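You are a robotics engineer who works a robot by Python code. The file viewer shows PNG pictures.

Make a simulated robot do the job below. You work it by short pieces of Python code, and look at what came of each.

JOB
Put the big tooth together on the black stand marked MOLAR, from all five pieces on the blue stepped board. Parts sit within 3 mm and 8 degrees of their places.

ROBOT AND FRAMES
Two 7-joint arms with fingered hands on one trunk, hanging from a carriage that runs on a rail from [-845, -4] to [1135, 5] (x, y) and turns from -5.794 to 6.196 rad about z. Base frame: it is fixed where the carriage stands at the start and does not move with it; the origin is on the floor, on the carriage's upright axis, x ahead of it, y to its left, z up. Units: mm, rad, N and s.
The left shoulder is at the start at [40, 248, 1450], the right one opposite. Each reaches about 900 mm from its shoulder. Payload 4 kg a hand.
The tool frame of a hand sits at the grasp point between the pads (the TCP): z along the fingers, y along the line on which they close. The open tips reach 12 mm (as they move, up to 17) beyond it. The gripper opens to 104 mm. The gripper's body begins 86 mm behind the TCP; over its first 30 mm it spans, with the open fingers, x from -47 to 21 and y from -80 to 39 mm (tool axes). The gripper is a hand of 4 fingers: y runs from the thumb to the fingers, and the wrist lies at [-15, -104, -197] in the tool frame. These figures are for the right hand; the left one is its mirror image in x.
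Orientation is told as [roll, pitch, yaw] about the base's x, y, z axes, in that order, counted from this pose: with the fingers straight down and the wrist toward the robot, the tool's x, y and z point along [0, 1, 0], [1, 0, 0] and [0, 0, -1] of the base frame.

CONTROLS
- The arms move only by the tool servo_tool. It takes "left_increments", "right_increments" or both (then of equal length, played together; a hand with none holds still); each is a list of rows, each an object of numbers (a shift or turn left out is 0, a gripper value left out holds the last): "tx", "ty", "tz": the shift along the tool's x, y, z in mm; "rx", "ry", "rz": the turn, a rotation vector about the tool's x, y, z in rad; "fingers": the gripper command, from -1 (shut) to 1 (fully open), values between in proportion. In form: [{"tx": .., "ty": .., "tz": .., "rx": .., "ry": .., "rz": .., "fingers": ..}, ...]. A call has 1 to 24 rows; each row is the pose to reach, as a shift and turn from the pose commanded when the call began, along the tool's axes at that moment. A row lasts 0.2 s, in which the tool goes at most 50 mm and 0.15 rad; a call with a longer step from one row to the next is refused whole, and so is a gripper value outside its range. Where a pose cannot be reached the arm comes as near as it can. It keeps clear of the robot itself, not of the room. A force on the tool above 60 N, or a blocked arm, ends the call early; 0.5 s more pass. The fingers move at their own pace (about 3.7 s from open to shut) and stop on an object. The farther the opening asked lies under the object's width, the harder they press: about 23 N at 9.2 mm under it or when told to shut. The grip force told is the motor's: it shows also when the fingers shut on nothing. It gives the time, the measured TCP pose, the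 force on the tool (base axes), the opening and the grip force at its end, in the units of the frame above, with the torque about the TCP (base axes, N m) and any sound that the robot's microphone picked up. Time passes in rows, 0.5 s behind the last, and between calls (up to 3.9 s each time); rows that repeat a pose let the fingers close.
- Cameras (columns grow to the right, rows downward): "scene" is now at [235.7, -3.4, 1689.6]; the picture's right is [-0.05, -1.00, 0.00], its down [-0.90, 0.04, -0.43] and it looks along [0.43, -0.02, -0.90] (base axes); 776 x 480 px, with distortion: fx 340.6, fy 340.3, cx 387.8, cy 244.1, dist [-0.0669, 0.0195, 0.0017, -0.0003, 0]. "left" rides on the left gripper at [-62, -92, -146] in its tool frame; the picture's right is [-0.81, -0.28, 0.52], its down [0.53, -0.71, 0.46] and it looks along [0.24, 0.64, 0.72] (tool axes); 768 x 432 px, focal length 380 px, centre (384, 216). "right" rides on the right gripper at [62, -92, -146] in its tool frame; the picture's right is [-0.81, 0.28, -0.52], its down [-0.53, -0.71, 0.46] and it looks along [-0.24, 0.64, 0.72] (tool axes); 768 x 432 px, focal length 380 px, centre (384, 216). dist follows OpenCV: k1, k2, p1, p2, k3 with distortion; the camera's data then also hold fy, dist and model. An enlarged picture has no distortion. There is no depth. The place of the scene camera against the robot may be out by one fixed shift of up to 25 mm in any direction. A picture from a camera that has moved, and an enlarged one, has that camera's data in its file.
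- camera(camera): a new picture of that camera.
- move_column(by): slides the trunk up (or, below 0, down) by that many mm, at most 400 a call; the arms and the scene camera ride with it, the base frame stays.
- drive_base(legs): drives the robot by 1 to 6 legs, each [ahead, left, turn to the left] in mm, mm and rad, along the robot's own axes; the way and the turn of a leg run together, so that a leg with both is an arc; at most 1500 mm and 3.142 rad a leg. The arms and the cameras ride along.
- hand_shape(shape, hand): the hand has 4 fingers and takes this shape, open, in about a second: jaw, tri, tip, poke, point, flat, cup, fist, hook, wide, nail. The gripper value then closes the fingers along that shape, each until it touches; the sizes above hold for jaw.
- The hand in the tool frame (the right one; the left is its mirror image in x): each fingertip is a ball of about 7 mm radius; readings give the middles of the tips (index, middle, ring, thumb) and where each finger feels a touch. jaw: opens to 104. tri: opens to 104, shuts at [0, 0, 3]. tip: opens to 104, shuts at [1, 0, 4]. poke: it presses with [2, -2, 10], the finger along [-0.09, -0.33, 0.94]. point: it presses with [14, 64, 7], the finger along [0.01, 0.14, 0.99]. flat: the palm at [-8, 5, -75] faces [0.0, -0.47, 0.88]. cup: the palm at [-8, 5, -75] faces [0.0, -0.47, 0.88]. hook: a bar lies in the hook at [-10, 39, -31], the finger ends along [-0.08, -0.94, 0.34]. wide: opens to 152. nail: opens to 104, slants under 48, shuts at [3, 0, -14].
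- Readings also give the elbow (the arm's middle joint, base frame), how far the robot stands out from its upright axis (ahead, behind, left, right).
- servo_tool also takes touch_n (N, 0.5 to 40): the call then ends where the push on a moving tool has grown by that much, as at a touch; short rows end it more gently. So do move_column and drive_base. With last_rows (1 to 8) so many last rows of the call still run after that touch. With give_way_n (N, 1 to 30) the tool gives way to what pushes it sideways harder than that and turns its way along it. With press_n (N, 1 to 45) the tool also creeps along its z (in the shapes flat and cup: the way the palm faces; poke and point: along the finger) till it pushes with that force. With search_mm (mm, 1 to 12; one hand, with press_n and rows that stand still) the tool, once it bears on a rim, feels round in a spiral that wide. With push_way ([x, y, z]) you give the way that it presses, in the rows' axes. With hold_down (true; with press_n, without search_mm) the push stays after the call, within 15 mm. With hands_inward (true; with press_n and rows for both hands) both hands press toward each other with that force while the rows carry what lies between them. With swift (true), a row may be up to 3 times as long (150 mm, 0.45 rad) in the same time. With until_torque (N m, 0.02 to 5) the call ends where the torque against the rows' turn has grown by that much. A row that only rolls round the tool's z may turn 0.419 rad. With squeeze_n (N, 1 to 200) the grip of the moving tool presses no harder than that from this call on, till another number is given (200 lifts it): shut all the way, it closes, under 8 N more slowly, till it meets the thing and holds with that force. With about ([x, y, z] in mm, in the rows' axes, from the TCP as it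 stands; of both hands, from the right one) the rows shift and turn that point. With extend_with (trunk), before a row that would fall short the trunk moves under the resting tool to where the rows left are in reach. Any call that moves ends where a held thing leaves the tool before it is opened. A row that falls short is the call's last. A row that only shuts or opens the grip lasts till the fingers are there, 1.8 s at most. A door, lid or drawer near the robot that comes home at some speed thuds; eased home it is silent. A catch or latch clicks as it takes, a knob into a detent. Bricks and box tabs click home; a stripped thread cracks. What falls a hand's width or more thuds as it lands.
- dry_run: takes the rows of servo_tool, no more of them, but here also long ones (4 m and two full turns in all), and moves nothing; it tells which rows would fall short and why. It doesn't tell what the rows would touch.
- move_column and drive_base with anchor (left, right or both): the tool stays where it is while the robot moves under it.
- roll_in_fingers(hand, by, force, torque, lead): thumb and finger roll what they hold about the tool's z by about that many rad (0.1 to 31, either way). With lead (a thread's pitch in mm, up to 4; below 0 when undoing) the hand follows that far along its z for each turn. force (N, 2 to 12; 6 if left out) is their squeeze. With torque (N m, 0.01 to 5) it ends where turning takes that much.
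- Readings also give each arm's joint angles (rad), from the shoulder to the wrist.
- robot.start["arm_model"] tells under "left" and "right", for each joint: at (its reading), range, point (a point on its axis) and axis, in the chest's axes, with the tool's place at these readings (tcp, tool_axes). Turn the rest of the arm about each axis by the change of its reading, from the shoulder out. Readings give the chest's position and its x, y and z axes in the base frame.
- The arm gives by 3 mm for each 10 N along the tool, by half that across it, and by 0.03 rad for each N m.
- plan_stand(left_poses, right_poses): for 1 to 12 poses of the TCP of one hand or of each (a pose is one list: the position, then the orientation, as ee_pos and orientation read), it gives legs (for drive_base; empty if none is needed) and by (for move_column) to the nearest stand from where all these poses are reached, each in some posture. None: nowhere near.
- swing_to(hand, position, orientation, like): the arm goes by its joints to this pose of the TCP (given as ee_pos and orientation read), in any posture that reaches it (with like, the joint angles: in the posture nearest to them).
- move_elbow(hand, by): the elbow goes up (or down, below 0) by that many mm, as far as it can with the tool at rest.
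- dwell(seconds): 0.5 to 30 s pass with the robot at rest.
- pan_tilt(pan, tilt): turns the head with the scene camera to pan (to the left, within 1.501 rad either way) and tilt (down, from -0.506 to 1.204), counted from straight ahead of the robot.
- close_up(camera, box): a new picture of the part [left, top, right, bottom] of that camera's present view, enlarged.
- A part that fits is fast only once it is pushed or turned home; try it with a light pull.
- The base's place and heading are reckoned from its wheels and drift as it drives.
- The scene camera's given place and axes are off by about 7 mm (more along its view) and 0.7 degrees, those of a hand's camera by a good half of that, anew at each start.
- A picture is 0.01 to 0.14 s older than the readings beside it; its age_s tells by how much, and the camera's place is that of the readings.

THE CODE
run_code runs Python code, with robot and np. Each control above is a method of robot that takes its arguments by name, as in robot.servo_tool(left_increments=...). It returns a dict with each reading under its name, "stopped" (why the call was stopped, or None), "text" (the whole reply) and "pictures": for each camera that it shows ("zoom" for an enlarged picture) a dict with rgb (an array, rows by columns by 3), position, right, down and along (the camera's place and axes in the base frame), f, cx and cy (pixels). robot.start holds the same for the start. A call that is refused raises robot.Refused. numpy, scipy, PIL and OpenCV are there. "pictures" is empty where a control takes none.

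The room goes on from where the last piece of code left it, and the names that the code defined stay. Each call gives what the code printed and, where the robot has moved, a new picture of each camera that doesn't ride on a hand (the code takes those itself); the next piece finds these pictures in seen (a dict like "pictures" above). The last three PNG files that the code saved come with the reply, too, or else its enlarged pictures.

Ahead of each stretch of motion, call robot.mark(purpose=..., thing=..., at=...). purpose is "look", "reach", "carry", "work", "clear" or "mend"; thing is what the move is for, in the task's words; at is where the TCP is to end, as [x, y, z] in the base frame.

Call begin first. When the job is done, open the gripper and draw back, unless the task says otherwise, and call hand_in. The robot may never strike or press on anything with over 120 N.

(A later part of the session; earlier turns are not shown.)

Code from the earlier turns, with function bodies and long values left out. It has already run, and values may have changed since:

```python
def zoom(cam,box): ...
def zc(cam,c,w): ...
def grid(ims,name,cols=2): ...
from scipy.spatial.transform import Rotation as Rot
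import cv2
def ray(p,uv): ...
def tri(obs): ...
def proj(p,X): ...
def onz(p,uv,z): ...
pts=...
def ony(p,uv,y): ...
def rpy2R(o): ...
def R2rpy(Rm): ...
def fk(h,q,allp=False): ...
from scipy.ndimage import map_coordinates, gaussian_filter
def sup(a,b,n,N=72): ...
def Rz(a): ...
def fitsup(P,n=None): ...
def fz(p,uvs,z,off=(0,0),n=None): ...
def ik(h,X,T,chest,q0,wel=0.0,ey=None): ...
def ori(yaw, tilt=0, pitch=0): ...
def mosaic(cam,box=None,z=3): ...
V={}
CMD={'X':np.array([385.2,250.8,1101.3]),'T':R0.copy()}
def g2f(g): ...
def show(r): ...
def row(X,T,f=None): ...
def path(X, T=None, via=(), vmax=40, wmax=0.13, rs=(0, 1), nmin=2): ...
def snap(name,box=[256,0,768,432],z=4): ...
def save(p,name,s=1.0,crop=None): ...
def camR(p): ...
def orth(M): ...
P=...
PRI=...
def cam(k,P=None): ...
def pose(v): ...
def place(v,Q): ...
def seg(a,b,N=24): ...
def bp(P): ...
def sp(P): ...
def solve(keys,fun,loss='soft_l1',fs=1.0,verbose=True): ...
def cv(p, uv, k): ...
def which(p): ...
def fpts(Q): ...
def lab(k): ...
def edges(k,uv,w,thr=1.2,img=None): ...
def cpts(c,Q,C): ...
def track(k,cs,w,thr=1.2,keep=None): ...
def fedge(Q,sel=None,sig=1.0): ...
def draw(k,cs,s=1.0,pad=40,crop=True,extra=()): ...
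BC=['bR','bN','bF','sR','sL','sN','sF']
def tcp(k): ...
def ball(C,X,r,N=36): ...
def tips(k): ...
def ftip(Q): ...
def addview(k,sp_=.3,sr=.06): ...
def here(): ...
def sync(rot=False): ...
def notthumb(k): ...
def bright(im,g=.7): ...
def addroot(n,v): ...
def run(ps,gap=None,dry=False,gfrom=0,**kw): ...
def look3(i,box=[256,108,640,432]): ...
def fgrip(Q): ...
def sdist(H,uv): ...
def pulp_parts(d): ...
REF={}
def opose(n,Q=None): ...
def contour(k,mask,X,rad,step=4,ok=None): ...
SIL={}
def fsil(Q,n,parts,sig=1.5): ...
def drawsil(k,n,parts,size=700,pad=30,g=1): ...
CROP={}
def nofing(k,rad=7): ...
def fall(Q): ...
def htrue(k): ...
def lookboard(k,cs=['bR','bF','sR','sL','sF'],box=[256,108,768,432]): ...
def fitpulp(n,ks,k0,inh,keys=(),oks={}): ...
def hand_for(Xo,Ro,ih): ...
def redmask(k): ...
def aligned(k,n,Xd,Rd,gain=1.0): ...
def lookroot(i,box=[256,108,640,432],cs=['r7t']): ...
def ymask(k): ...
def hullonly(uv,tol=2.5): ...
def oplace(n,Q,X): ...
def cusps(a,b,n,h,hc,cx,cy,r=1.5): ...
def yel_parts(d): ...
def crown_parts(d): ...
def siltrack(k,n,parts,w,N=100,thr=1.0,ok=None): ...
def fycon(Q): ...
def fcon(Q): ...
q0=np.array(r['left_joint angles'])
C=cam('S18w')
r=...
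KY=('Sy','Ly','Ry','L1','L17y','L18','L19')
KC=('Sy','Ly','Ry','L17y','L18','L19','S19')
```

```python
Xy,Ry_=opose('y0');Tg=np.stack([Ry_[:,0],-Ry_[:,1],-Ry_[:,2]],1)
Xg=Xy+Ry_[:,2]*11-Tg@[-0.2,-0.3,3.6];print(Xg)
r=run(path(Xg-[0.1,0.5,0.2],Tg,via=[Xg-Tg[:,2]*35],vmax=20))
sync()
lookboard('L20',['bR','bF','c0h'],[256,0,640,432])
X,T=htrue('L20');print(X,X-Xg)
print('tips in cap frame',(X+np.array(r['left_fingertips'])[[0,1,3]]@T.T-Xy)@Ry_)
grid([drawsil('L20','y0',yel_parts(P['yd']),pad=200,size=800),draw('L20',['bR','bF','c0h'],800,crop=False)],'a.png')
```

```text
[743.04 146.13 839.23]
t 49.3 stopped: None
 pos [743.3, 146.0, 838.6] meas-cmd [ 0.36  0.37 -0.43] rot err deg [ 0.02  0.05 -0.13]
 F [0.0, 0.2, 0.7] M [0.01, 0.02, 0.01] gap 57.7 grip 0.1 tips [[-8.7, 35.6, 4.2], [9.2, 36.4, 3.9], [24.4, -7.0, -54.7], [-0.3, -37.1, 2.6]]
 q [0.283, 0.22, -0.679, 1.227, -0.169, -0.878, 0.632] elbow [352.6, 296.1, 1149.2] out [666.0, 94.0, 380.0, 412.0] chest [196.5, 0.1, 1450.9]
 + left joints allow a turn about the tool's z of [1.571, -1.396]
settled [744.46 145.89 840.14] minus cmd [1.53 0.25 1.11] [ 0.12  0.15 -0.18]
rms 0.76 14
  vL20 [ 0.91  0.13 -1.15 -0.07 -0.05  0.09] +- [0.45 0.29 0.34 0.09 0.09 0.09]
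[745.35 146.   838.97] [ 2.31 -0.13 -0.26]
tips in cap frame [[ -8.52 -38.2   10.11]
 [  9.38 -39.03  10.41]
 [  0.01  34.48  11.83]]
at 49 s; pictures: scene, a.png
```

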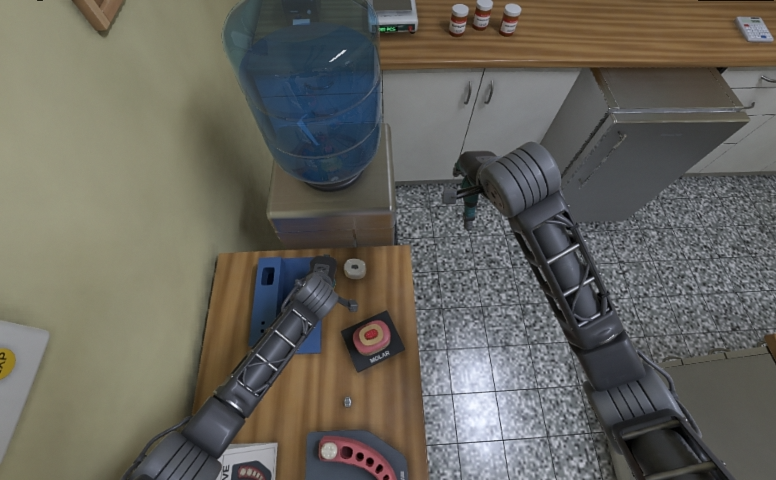

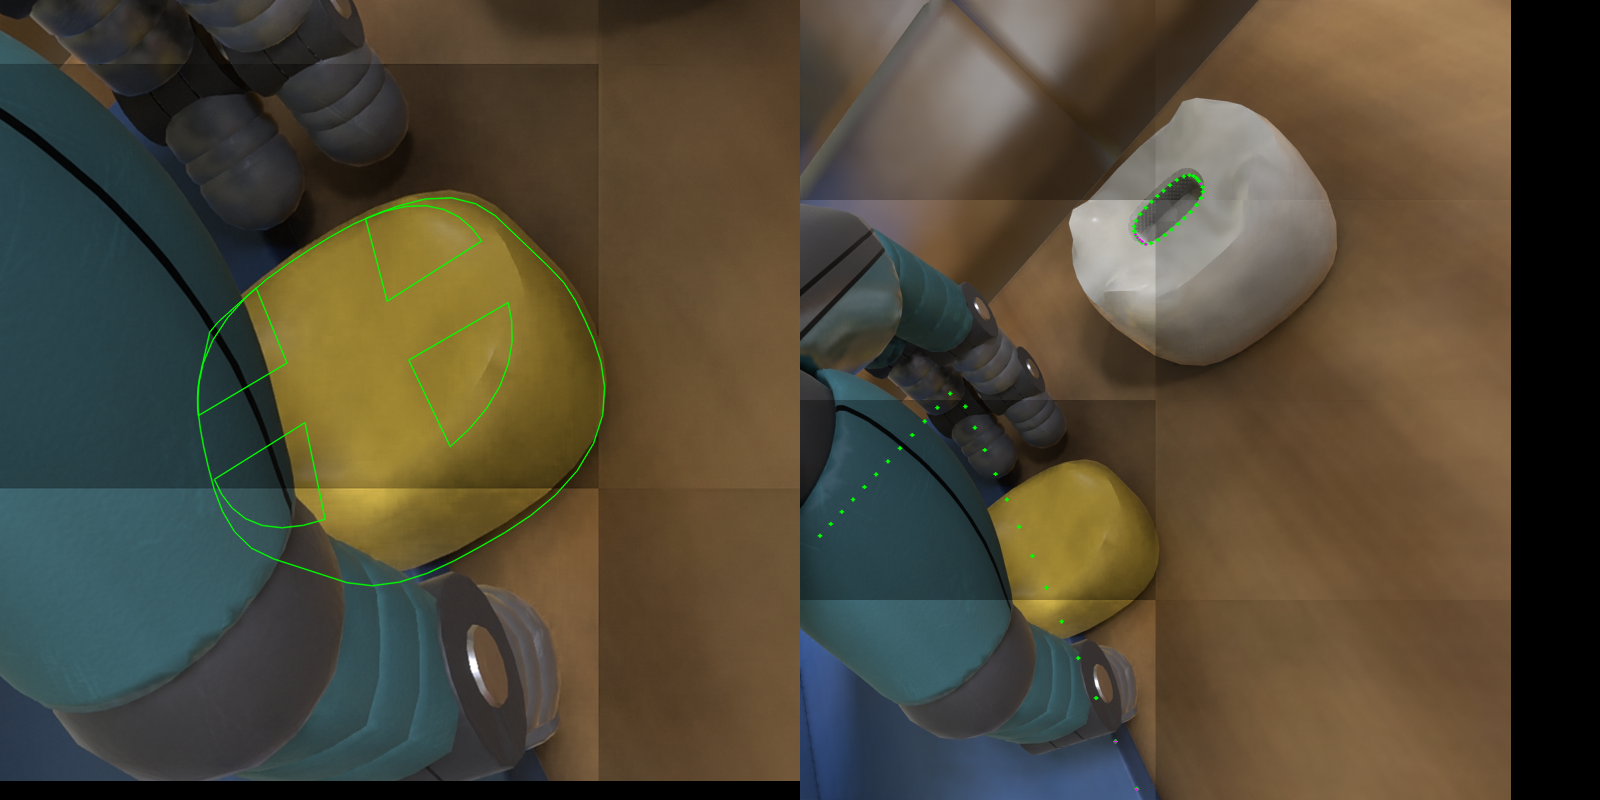

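```python
X=CMD['X']+[-0.8,0,0]
r=run([(X,Tg)]*7,gap=0,squeeze_n=6)
sync()
def fitview(k,sils,cs=(),ws=(2,1.2,.7),okf=None):
    for w in ws:
        for n,pf,d in sils: siltrack(k,n,pf(P[d]),w,ok=okf(k) if okf else None)
        if cs: track(k,cs,w*6,thr=.8)
        solve(['v'+k],lambda Q:sum([[e for (kk,m),e in zip([x for x in SIL if x[1]==n],fsil(Q,n,pf(Q[d]))) if kk==k] for n,pf,d in sils],[])+fedge(Q,lambda kk,c:kk==k),loss='cauchy',verbose=w==ws[-1])
snap('L21',[256,0,640,432],4);addview('L21',.9,.1)
fitview('L21',[('c0',crown_parts,'cd')],['c0h'])
X,T=htrue('L21');print(X,X-Xg)
print('tips in cap frame',(X+np.array(r['left_fingertips'])[[0,1,3]]@T.T-Xy)@Ry_)
grid([drawsil('L21','y0',yel_parts(P['yd']),pad=100,size=800),drawsil('L21','c0',crown_parts(P['cd']),size=600)],'a.png')
```

```text
t 52.1 stopped: None
 pos [742.6, 145.0, 840.5] meas-cmd [ 0.46 -0.63  1.47] rot err deg [-0.15  0.07 -0.24]
 F [0.6, 0.4, 0.5] M [0.01, 0.0, 0.0] gap 32.8 grip 5.9 tips [[-9.2, 21.4, 4.2], [8.1, 22.5, 3.5], [24.5, -5.4, -65.9], [0.1, -25.7, 3.0]]
 q [0.279, 0.22, -0.677, 1.232, -0.171, -0.88, 0.632] elbow [348.3, 301.0, 1150.4] out [666.0, 94.0, 380.0, 412.0] chest [196.5, 0.1, 1450.9]
 + left_mean force [-0.06, 0.0, 0.11]
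 + left_touch [[-9.3, 17.3, 4.3], [8.0, 17.2, 4.1], None, [0.0, -19.7, 4.0]]
 + left joints allow a turn about the tool's z of [1.571, -1.396]
settled [742.24 145.02 840.57] minus cmd [ 0.11 -0.61  1.53] [ 0.08  0.11 -0.16]
rms 0.64 137
  vL21 [-0.09  0.8   0.03  0.06 -0.04  0.02] +- [0.21 0.28 0.19 0.08 0.08 0.09]
[742.21 145.99 840.74] [-0.83 -0.15  1.51]
tips in cap frame [[ -9.   -20.83  11.87]
 [  8.3  -21.98  12.61]
 [  0.43  26.24  13.13]]
at 52 s; pictures: scene, a.png
```

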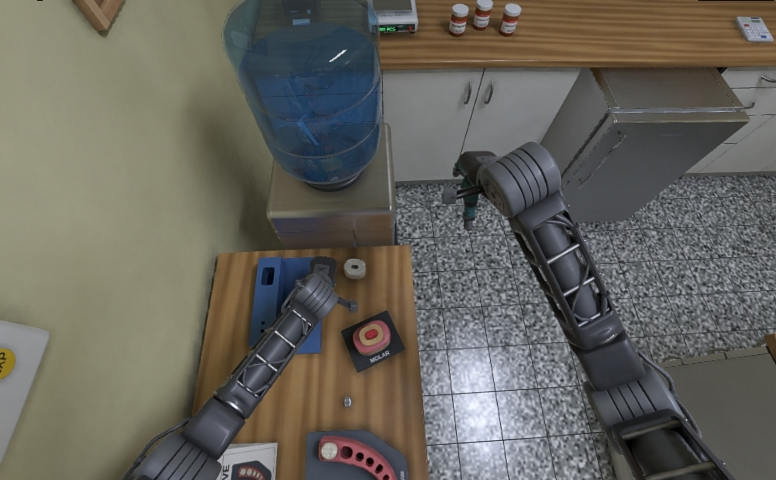

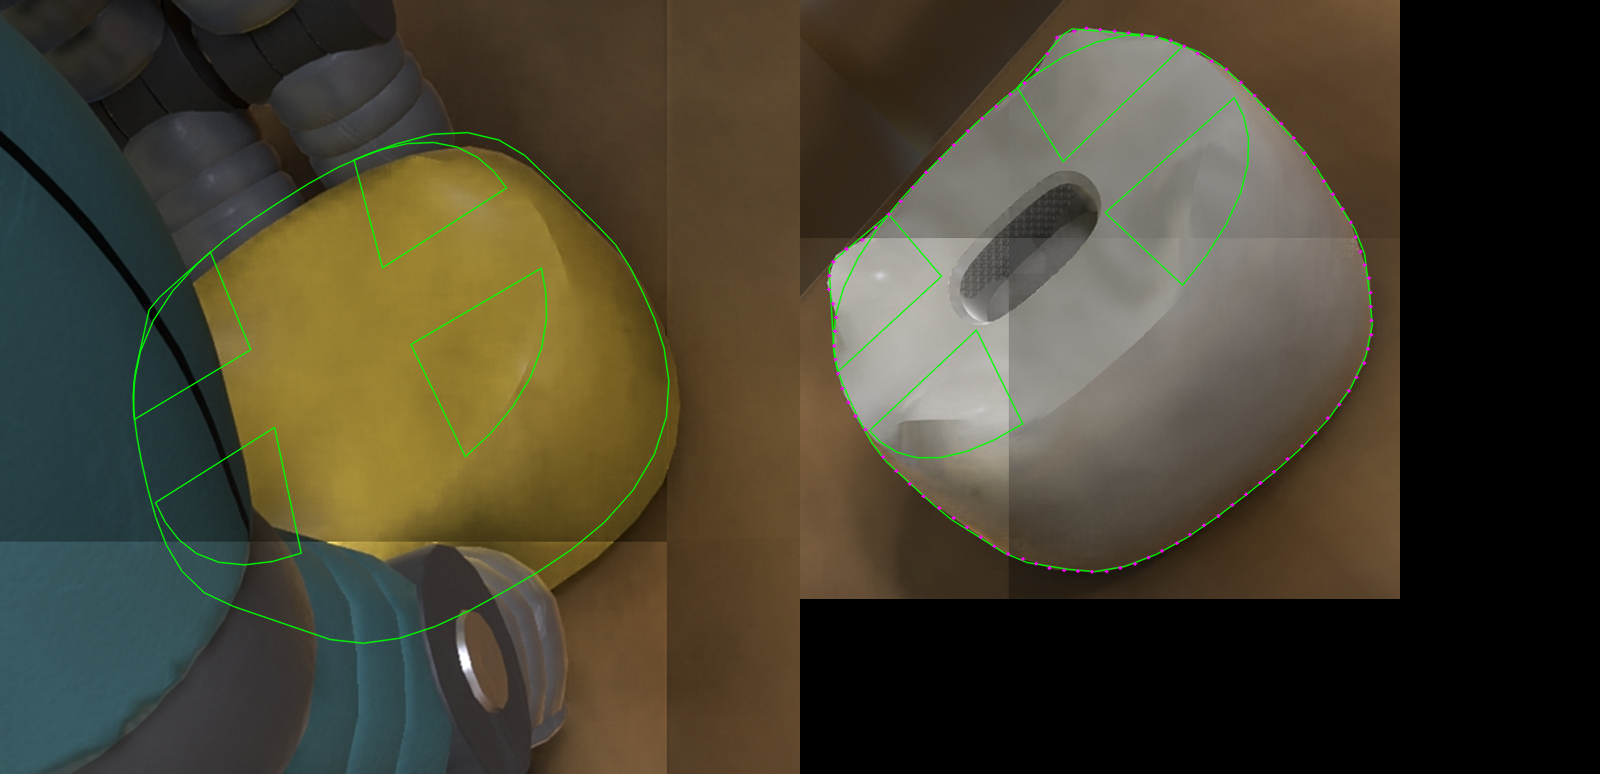

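```python
REF['y21']=Ry_.copy();P['y21']=np.r_[Xy+2*Ry_[:,1],0,0,0]
def okyel(k):
    p=V[k]
    def ok(uv):
        x=(uv[:,0]-p['cx'])/p['f']*380+384;y=(uv[:,1]-p['cy'])/p['f']*380+216
        return np.array([cv2.pointPolygonTest(THUMB,(float(a),float(b)),True)<-1 for a,b in zip(x,y)])
    return ok
drawsil('L21','y0',yel_parts(P['yd']),pad=100,size=800);a,s=CROP['L21']
def tonative(k,uv): p=V[k];return ((np.array(uv,float)-[p['cx'],p['cy']])/p['f']*380+[384,216]).astype(np.float32)
THUMB=tonative('L21',np.array([(0,0),(100,100),(195,280),(255,510),(290,525),(380,555),(440,543),(520,555),(560,600),(570,740),(0,770)])/s+a)
for w in(1.5,1,.6):
    siltrack('L21','y21',yel_parts(P['yd']),w,ok=okyel('L21'))
    solve(['y21'],lambda Q:fsil(Q,'y21',yel_parts(Q['yd']))+[[(Q['y21'][:3]-Xy)@Ry_[:,2]/.1]*5,(Ry_.T@Q['y21'][3:])[:2].repeat(5)/.3],loss='cauchy',verbose=w<1)
X,T=htrue('L21');Xo,Ro=opose('y21');inh=(T.T@(Xo-X),T.T@Ro);print(inh)
RT=P['r7'][:3].copy()
Rd=Rz(np.radians(112.4))
Xh,Th=hand_for(RT+[0,0,21],Rd,inh);print(Xh,np.degrees(R2rpy(Th)))
robot.mark(purpose='carry',thing='yellow dentine piece onto the pulp',at=(Xh-[0,0,21]).round(1).tolist())
def liftpath(Xh,Th,via,pre=(3,9),**kw):
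    X0=CMD['X'].copy();T0=CMD['T'].copy();CMD['X']=X0+[0,0,pre[-1]]
    ps=[(X0+[0,0,z],T0) for z in pre]+path(Xh,Th,via=via,**kw);CMD['X']=X0
    return ps
ps=liftpath(Xh,Th,[CMD['X']+[0,0,110],Xh+[10,10,40]],vmax=32,rs=(0.05,0.95))
run(ps,dry=True);print(np.array([p[0] for p in ps]).round())
r=run(ps)
sync()
snap('L22',[256,108,768,432],4);addview('L22',1.2,.12)
X,T=htrue('L22');REF['y22']=T@inh[1];P['y22']=np.r_[X+T@inh[0],0,0,0]
grid([drawsil('L21','y21',yel_parts(P['yd']),pad=100,size=700),drawsil('L22','y22',yel_parts(P['yd']),pad=100,size=700)],'a.png')
save(draw('L22',['r7t'],.7,crop=False),'b.png')
```

```text
rms 0.41 69
  y21 [740.93 148.5  824.84   0.     0.32  -1.8 ] +- [0.06 0.05 0.04 0.13 0.17 0.54]
(array([-0.6 , -1.19, 16.1 ]), array([[ 1.  ,  0.03,  0.  ],
       [ 0.03, -1.  , -0.  ],
       [ 0.  ,  0.  , -1.  ]]))
[589.32  29.13 946.64] [ 0.12  0.07 24.08]
12 every row is in reach
left fingertips at the last pose, as now bent (base frame): [[613.0, 30.0, 942.0], [605.0, 47.0, 942.0], [574.0, 50.0, 1012.0], [565.0, 19.0, 943.0]]
[[742. 146. 842.]
 [742. 146. 848.]
 [741. 145. 860.]
 [736. 141. 884.]
 [721. 130. 909.]
 [703. 116. 929.]
 [681. 100. 944.]
 [658.  82. 955.]
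 [634.  64. 961.]
 [609.  45. 961.]
 [594.  33. 955.]
 [589.  29. 947.]]
t 54.9 stopped: None
 pos [589.8, 30.3, 946.0] meas-cmd [ 0.48  1.17 -0.64] rot err deg [-0.16 -0.08 -0.01]
 F [0.4, 0.0, -0.8] M [-0.02, 0.0, -0.03] gap 32.8 grip 6.2 tips [[-9.2, 21.4, 4.2], [9.0, 22.2, 4.0], [25.7, -3.7, -66.8], [0.1, -25.7, 3.0]]
 q [0.04, 0.166, -0.892, 1.808, -0.49, -1.536, 1.304] elbow [270.6, 280.2, 1128.2] out [666.0, 94.0, 346.0, 412.0] chest [196.4, -0.0, 1451.1]
 + left_touch [[-9.4, 17.1, 3.8], [7.6, 17.0, 4.0], None, [0.6, -19.5, 3.1]]
 + left joints allow a turn about the tool's z of [4.712, -0.698]
settled [591.15  29.29 947.84] minus cmd [1.83 0.17 1.2 ] [ 0.08 -0.08 -0.09]
at 55 s; pictures: scene, a.png, b.png
```

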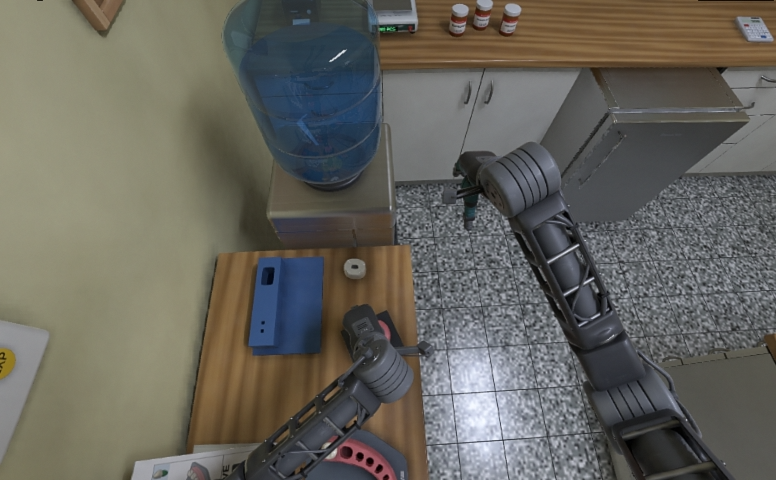

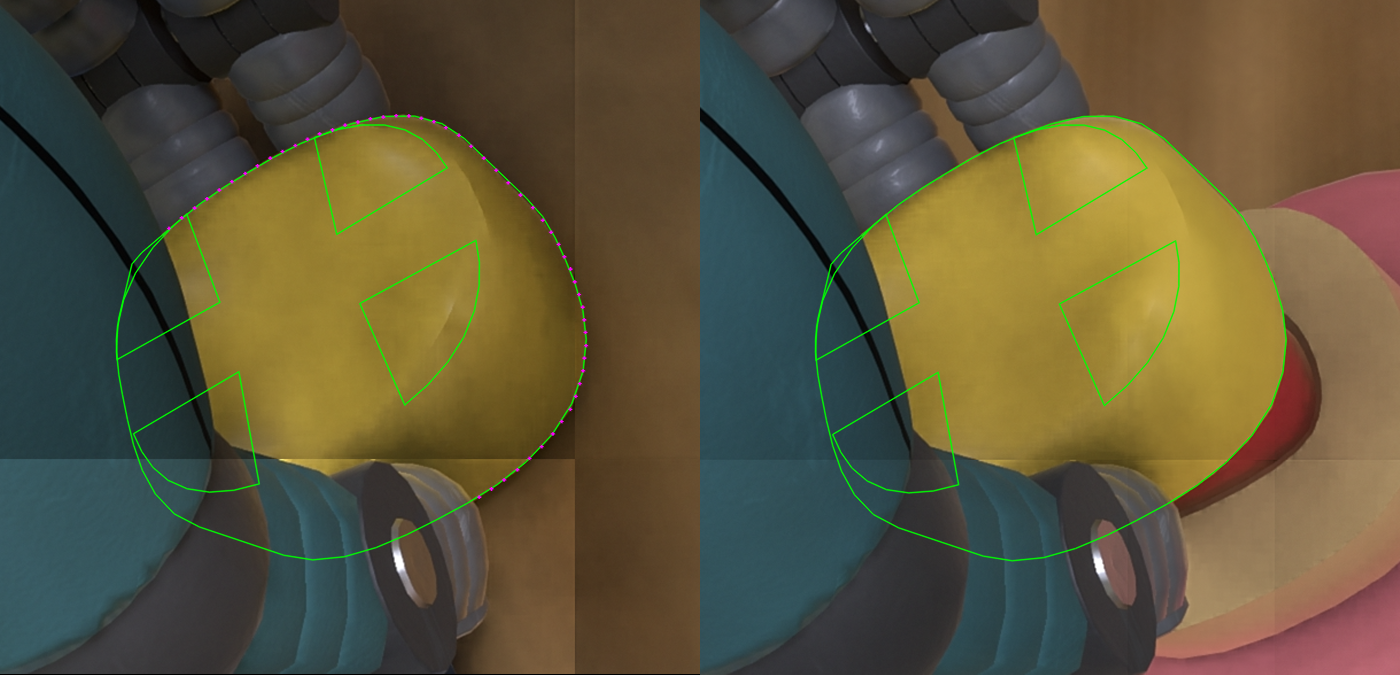

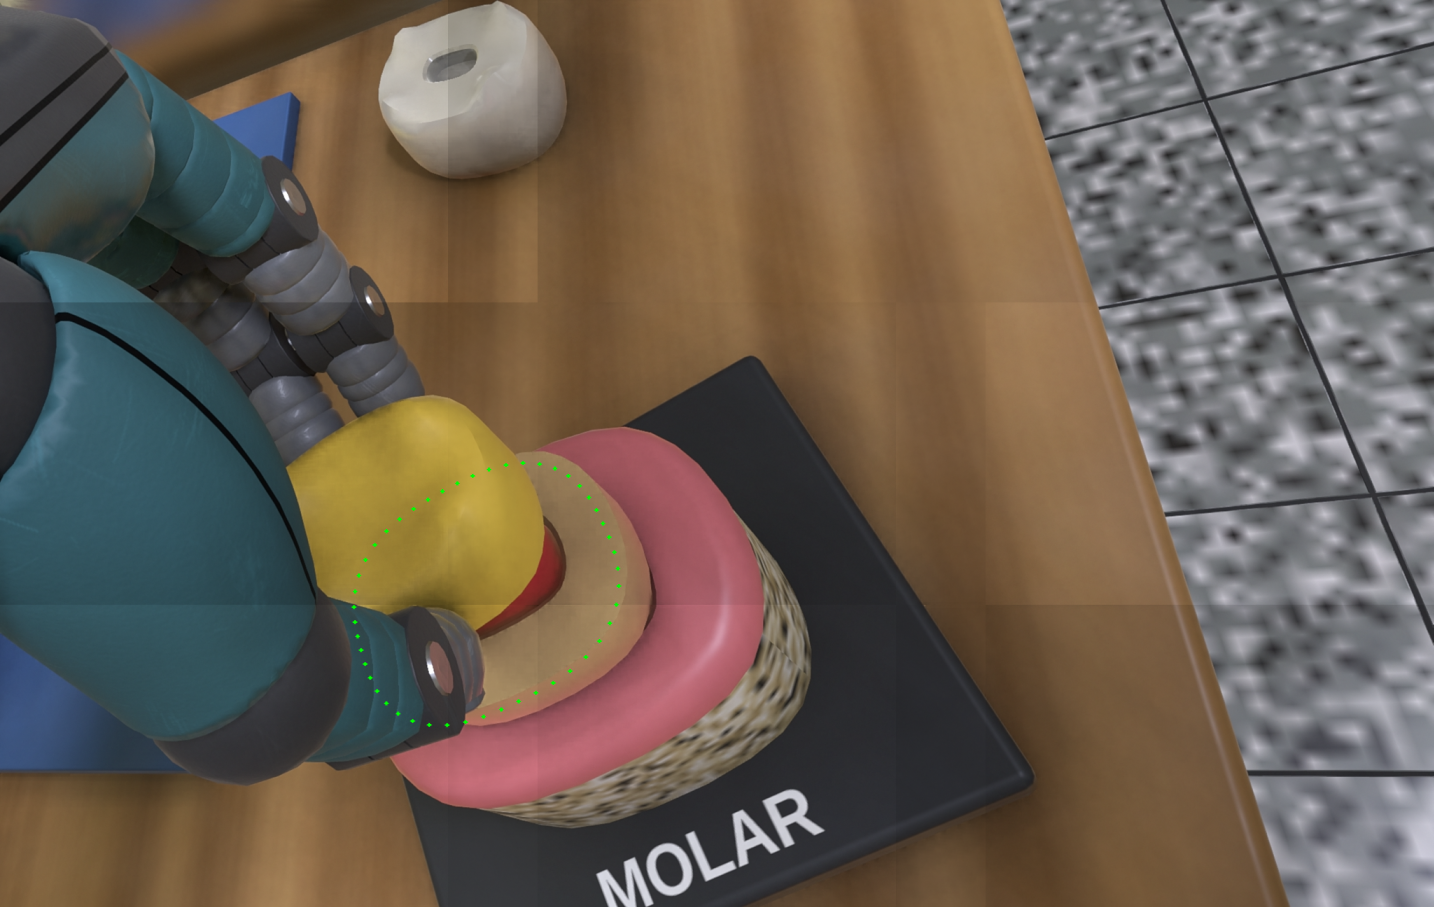

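```python
def gum_parts(d):
    a,b,n,r,h=d
    return [np.concatenate([sup(a-r+r*np.sin(t),b-r+r*np.sin(t),n,56)+[0,0,-r+r*np.cos(t)] for t in np.radians([0,30,60,90])]+[sup(a,b,n,56)-[0,0,h]])]
def plate_parts(d):
    x0,x1,y,z,t,r=d
    return [np.array([[xx+r*v[0],yy+r*v[1],zz+r*v[2]] for xx in(x0+r,x1-r) for yy in(-y+r,y-r) for zz in(-z-r,-z-t+r) for v in SPH])]
SPH=np.array([[np.cos(a)*np.cos(e),np.sin(a)*np.cos(e),np.sin(e)] for a in np.arange(12)*np.pi/6 for e in np.radians([-60,-30,0,30,60])]+[[0,0,1],[0,0,-1]])
def plate_parts(d):
    x0,x1,y,z,t,r=d
    c=np.array([[xx,yy,zz] for xx in(x0+r,x1-r) for yy in(-y+r,y-r) for zz in(-z-r,-z-t+r)])
    return [(c[:,None]+r*SPH[None]).reshape(-1,3)]
REF['gum']=REF['Plate']=Rz(np.radians(P['stand'][3]));P['gum']=np.r_[P['stand'][:3],0,0,0];P['Plate']=P['gum'].copy()
for n in('gum','Plate'):PRI[n]=(P[n].copy(),np.array([.05,.05,.05,.01,.01,.3]))
P['gd']=np.array([32,42,2.6,4,8.]);PRI['gd']=(P['gd'].copy(),np.array([3,3,.2,2,3]))
P['pd']=np.array([-58,48,63,58,12,2.5]);PRI['pd']=(P['pd'].copy(),np.array([5,5,5,5,3,1]))
for n in('standFL','standNR','standNL'):
    X,_=tri([(cam(which(p)),cv(p,uv,which(p))) for p,uv in pts[n]]);print(n,(X-P['stand'][:3])@REF['gum'])
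KS=('S0','L0','R0','L7','L18','S19','L14')
grid([drawsil(k,'gum',gum_parts(P['gd'])+plate_parts(P['pd']),size=500) for k in KS],'a.png',3)
```

```text
standFL [ 52.66  63.25 -54.4 ]
standNR [-54.1  -63.47 -54.45]
standNL [-54.99  62.8  -54.25]
at 55 s; pictures: a.png
```

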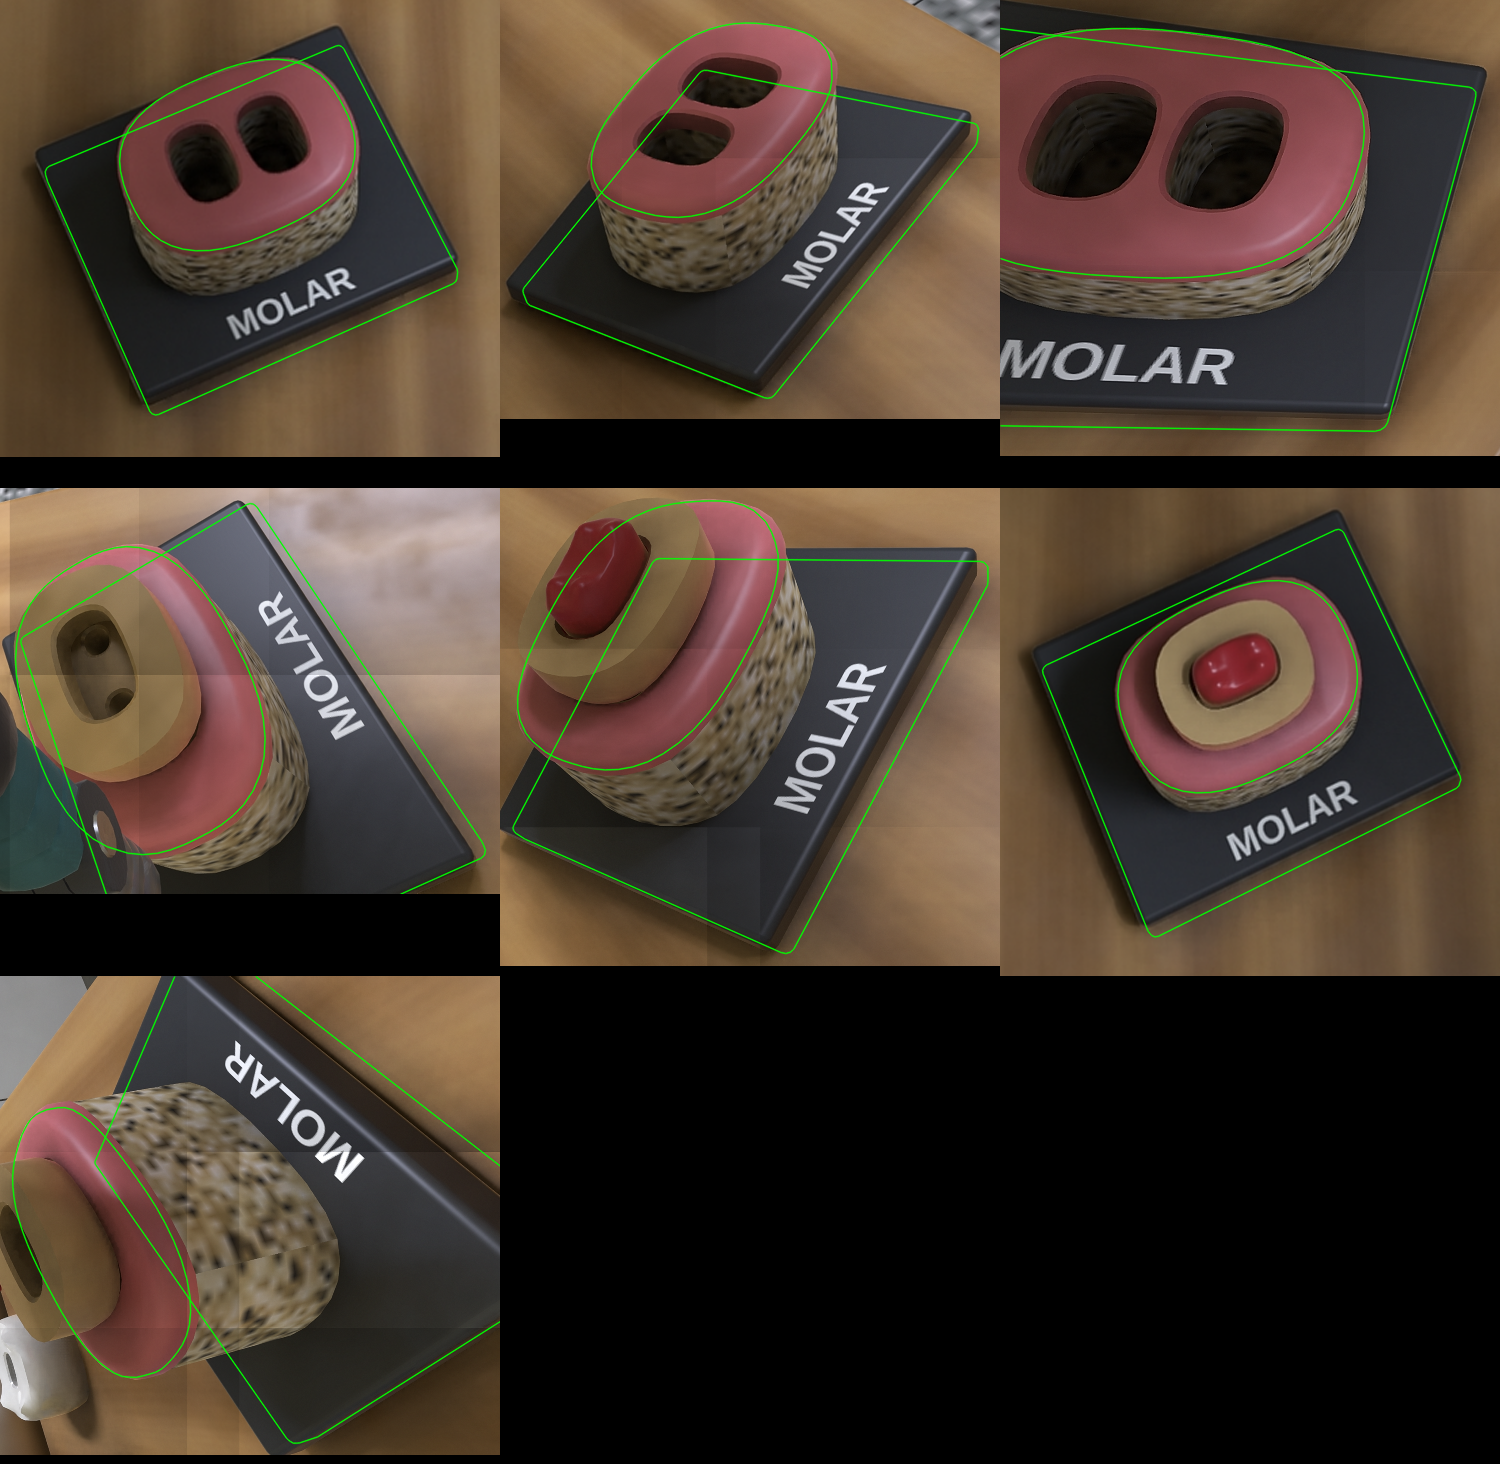

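```python
P['gd']=np.array([32.5,42.5,2.9,4,8.]);P['pd']=np.array([-54.5,54,64,55.5,7,2.5]);PRI['pd']=(P['pd'].copy(),np.array([3,3,3,3,.5,1]))
def rect(k,z=55.5):
    yy,xx=np.meshgrid(np.arange(45,-45,-.125),np.arange(-30,-56,-.125))
    X=P['stand'][:3]+np.stack([xx,yy,0*xx-z],-1)@REF['gum'].T;uv=proj(cam(k),X).astype(np.float32)
    g=cv2.remap(V[k]['rgb'][...,1],uv[...,0],uv[...,1],cv2.INTER_CUBIC).astype(np.float32)
    return g,uv,X
TREF,_,TX=rect('L18');TXT={}
PAT=[(slice(52,172),slice(c-70,c+70)) for c in(180,360,540)]
P['txt']=np.array([TX[112,c] for c in(180,360,540)]).ravel()
def texttrack(k):
    g,uv,X=rect(k)
    for j,(a,b) in enumerate(PAT):
        m=cv2.matchTemplate(g[a.start-32:a.stop+32,b.start-32:b.stop+32],TREF[a,b],cv2.TM_CCOEFF_NORMED)
        m2=cv2.resize(m,None,fx=4,fy=4,interpolation=cv2.INTER_CUBIC);_,v,_,l=cv2.minMaxLoc(m2);d=(np.array(l)+.5)/4-.5-32
        if v>.8: TXT[k,j]=np.array([map_coordinates(uv[...,c],[[112+d[1]],[b.start+70+d[0]]],order=1)[0] for c in(0,1)])
        else: TXT.pop((k,j),None)
def ftxt(Q,ks,sig=.6): return [(proj(cam(k,Q),Q['txt'].reshape(3,3)[j])-uv)/sig for (k,j),uv in TXT.items() if k in ks]
KS=('S0','L0','R0','L7','L18','S19','L14','L4')
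for k in KS: texttrack(k)
for w in(2,1,.6):
    for k in KS:
        siltrack(k,'gum',gum_parts(P['gd']),w,N=60,thr=2);siltrack(k,'Plate',plate_parts(P['pd']),w,N=60,thr=4)
    solve(['gd','pd','Plate','gum','txt'],lambda Q:fsil(Q,'gum',gum_parts(Q['gd']))+fsil(Q,'Plate',plate_parts(Q['pd']))+ftxt(Q,KS),loss='cauchy',verbose=w<.7)
print([(k,e.round(1)) for k,e in zip(TXT,ftxt(P,KS,1))])
def fsil1(Q,k,n,parts,sig=1.5):
    if (k,n) not in SIL: return []
    X,Rm=opose(n,Q);C=cam(k,Q)
    return [np.min([sdist(proj(C,X+p@Rm.T),SIL[k,n]) for p in parts],0)/sig]
def locate(k,root=True):
    G=gum_parts(P['gd']);PL=plate_parts(P['pd'])
    texttrack(k)
    for w in(3,1.5,.7,.5):
        ok=okyel(k) if k[0]=='L' else None
        siltrack(k,'gum',G,w,thr=2,ok=ok);siltrack(k,'Plate',PL,w,N=60,thr=4,ok=ok)
        if root and w<1: track(k,['r7t'],w*7,thr=.6)
        solve(['v'+k],lambda Q:fsil1(Q,k,'gum',G)+fsil1(Q,k,'Plate',PL,2)+ftxt(Q,[k])+fedge(Q,lambda kk,c:kk==k,1.5),loss='cauchy',verbose=w<.6)
locate('L22')
X,T=htrue('L22');REF['y22']=T@inh[1];P['y22']=np.r_[X+T@inh[0],0,0,0]
Xo,Ro=opose('y22');print('offset in root frame',Rd.T@(Xo-RT),'rot',np.degrees(Rot.from_matrix(Rd.T@Ro).as_rotvec()),'true-cmd',X-CMD['X'])
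grid([drawsil('L22','gum',gum_parts(P['gd'])+plate_parts(P['pd']),size=800),draw('L22',['r7t','r7c'],700)],'a.png')
```

```text
rms 0.6 679
  gd [32.55 43.14  2.76  5.9   9.6 ] +- [0.05 0.05 0.02 0.17 0.08]
  pd [-54.73  54.35  64.47  53.59   6.34   2.67] +- [0.07 0.11 0.07 0.18 0.42 0.29]
  Plate [588.5   28.06 891.34  -0.     0.    -0.17] +- [0.05 0.04 0.05 0.01 0.01 0.04]
  gum [588.5   27.95 891.34  -0.     0.    -0.38] +- [0.04 0.03 0.05 0.01 0.01 0.12]
  txt [538.22  32.2  838.42 546.81  11.73 838.59 555.43  -8.74 838.48] +- [0.09 0.05 0.23 0.1  0.07 0.16 0.1  0.07 0.15]
[(('S0', 0), array([-0.2,  0.4])), (('S0', 1), array([-0.3,  0.4])), (('S0', 2), array([-0.4,  0.4])), (('L0', 0), array([ 0.5, -0.5])), (('L0', 1), array([ 0.5, -0.8])), (('L0', 2), array([ 0.4, -0.4])), (('R0', 0), array([2. , 0.9])), (('R0', 1), array([1.8, 0.3])), (('R0', 2), array([ 1.6, -0.3])), (('L7', 0), array([-0., -0.])), (('L7', 1), array([-0.1, -0.4])), (('L7', 2), array([ 0.1, -0.2])), (('L18', 0), array([-0.8, -0.4])), (('L18', 1), array([-1.1, -0.8])), (('L18', 2), array([-1.4, -0.1])), (('S19', 0), array([0. , 0.9])), (('S19', 1), array([-0. ,  0.8])), (('S19', 2), array([-0.3,  0.7])), (('L14', 0), array([2.2, 0.1])), (('L14', 1), array([0.4, 0.4])), (('L14', 2), array([ 0.1, -0. ])), (('L4', 0), array([2.8, 3.1])), (('L4', 1), array([2.3, 2.1])), (('L4', 2), array([1.9, 1.9]))]
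rms 0.58 132
  vL22 [-1.75  1.41 -0.19  0.15  0.11 -0.03] +- [0.26 0.24 0.16 0.05 0.05 0.06]
offset in root frame [ 1.89 -0.61 22.14] rot [-0.05 -0.22 -0.12] true-cmd [-0.15  1.92  1.14]
at 55 s; pictures: a.png
```

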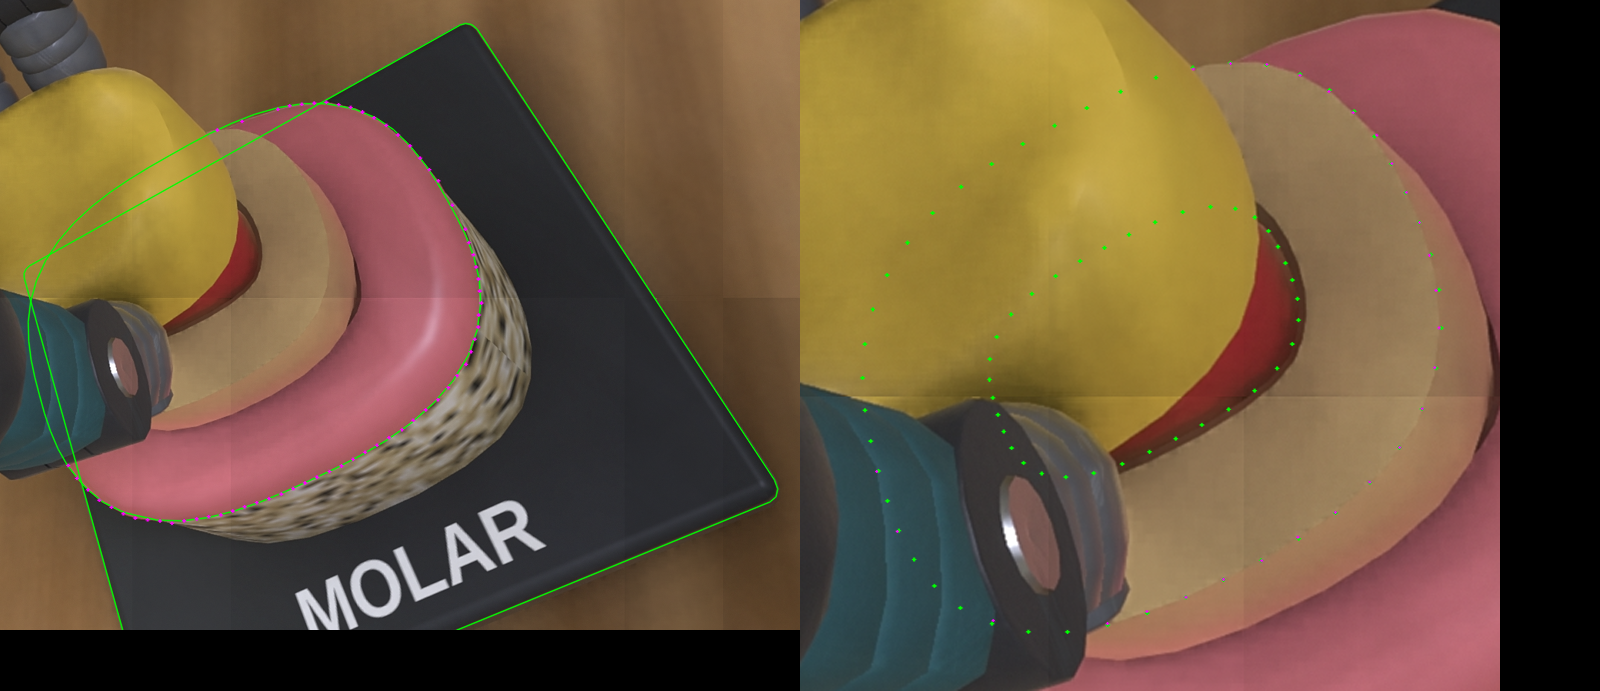

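```python
d=RT-Xo;X=CMD['X']+0.9*np.r_[d[:2],0];T=CMD['T']
r=run([(X-[0,0,z],T) for z in (2,5,8,11,14,17,19.5,21.5,23,24.5)],touch_n=3)
sync()
def lookheld(i,n,pf,d,inh,cs=()):
    k=f'L{i}';snap(k,[256,108,768,432],4);addview(k,1.5,.12);locate(k,root=False)
    X,T=htrue(k);REF[n]=T@inh[1];P[n]=np.r_[X+T@inh[0],0,0,0]
    Xo,Ro=opose(n);print('if not slipped: offset',Rd.T@(Xo-RT),'rot',np.degrees(Rot.from_matrix(Rd.T@Ro).as_rotvec()),'true-cmd',X-CMD['X'])
    return k
lookheld(23,'y23',yel_parts,'yd',inh)
REF['yN']=Rd;P['yN']=np.r_[RT,0,0,0]
grid([drawsil('L23','y23',yel_parts(P['yd']),pad=130,size=750),drawsil('L23','yN',yel_parts(P['yd']),pad=130,size=750)],'a.png')
```

```text
t 57.2 stopped: None
 pos [590.7, 29.3, 921.2] meas-cmd [ 1.23  1.96 -0.94] rot err deg [-0.06 -0.03 -0.13]
 F [-0.9, 0.0, 0.3] M [0.01, -0.01, 0.03] gap 32.8 grip 6.5 tips [[-9.2, 21.4, 4.2], [9.0, 22.2, 4.0], [25.7, -3.7, -66.8], [0.1, -25.7, 3.0]]
 q [0.037, 0.157, -0.894, 1.737, -0.501, -1.478, 1.335] elbow [271.8, 276.4, 1127.3] out [666.0, 94.0, 344.0, 412.0] chest [196.5, 0.1, 1451.1]
 + left_touch [[-9.0, 17.3, 4.1], [8.0, 16.8, 4.3], None, [0.5, -20.1, 3.3]]
 + left joints allow a turn about the tool's z of [4.712, -0.698]
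settled [589.4   29.22 922.53] minus cmd [-0.07  1.88  0.39] [ 0.06  0.01 -0.13]
rms 0.64 101
  vL23 [ 0.23 -0.13  1.78  0.05  0.06 -0.05] +- [0.28 0.26 0.2  0.06 0.06 0.06]
if not slipped: offset [-0.01 -0.23 -1.31] rot [ 0.01 -0.13 -0.17] true-cmd [0.09 1.83 2.19]
at 57 s; pictures: scene, a.png
```

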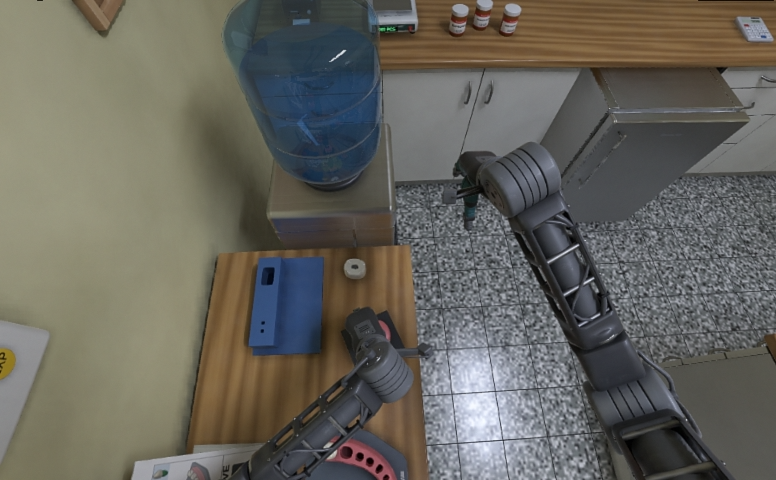

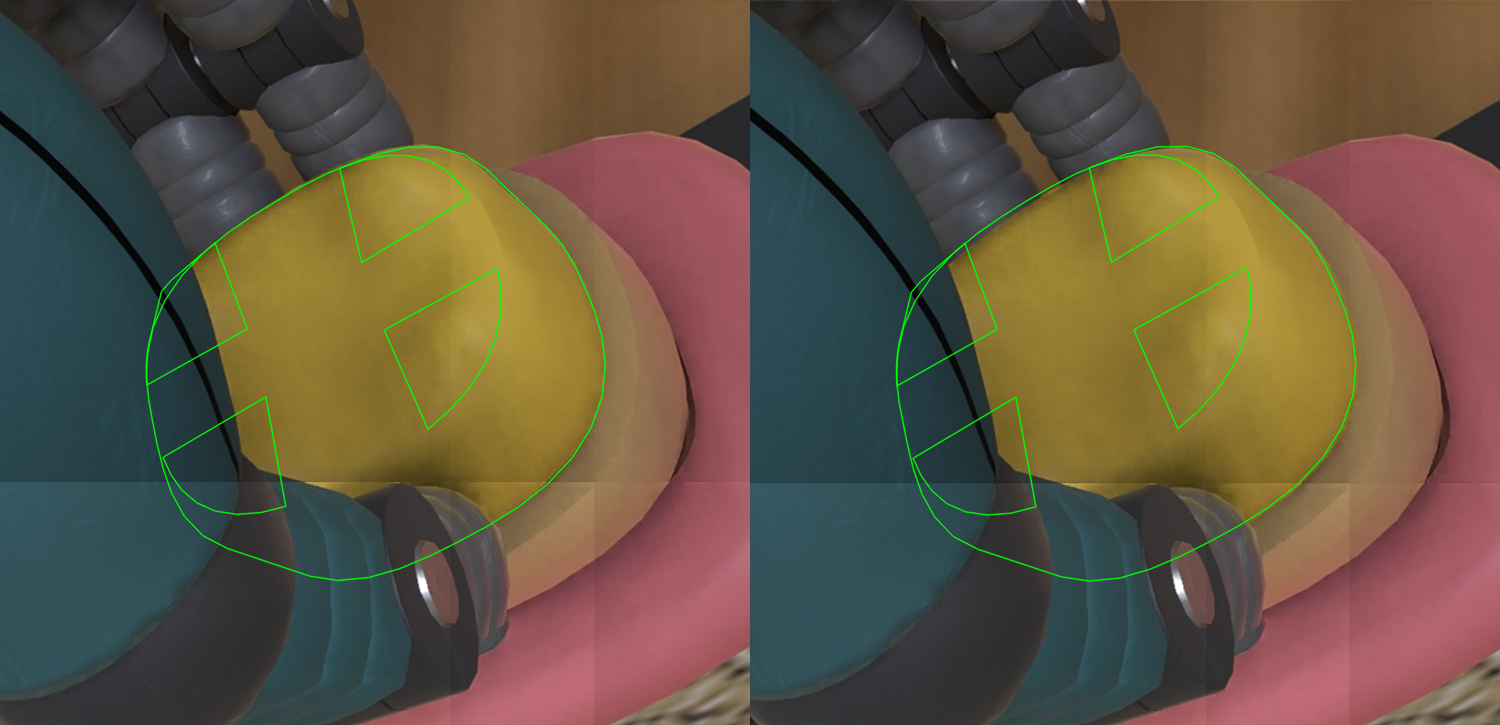

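```python
robot.mark(purpose='work',thing='press the yellow dentine piece home',at=(CMD['X']-[0,0,2]).round(1).tolist())
X=CMD['X'].copy()
r=run([(X-[0,0,z],T) for z in (1,2,3,3.5)],touch_n=3)
sync()
lookheld(24,'y24',yel_parts,'yd',inh)
grid([drawsil('L24','y24',yel_parts(P['yd']),pad=130,size=750),drawsil('L24','yN',yel_parts(P['yd']),pad=130,size=750)],'a.png')
```

```text
t 58.6 stopped: stopped in row 4 (left hand): the force on the tool changed by as much as was asked; the commanded pose now lies on the row's line, as far along as the tool got
 pos [589.5, 28.0, 921.5] meas-cmd [ 0.03  0.66 -0.64] rot err deg [-0.06 -0.03 -0.13]
 F [0.9, -0.4, 1.3] M [0.0, -0.02, -0.01] gap 33.5 grip 6.2 tips [[-9.2, 21.4, 4.2], [9.0, 22.2, 4.0], [25.7, -3.7, -66.8], [0.1, -25.7, 3.0]]
 q [0.035, 0.155, -0.894, 1.735, -0.503, -1.475, 1.337] elbow [267.9, 275.7, 1128.4] out [666.0, 94.0, 343.0, 412.0] chest [196.6, 0.1, 1451.0]
 + left_touch [[-9.3, 17.2, 3.9], [8.7, 17.4, 4.4], None, [-0.3, -20.0, 3.6]]
 + left joints allow a turn about the tool's z of [4.712, -0.698]
 + stopped in row 4 (left hand) the force on the tool changed by as much as was asked; the commanded pose now lies on the row's line, as far along as the tool got
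settled [590.15  27.74 922.7 ] minus cmd [0.68 0.39 0.56] [-0.03 -0.03 -0.17]
rms 0.63 101
  vL24 [-0.61  0.81  0.71  0.09  0.04 -0.02] +- [0.28 0.26 0.2  0.06 0.07 0.06]
if not slipped: offset [-0.39  0.01 -2.12] rot [-0.01 -0.06 -0.19] true-cmd [0.01 1.4  1.38]
at 59 s; pictures: scene, a.png
```

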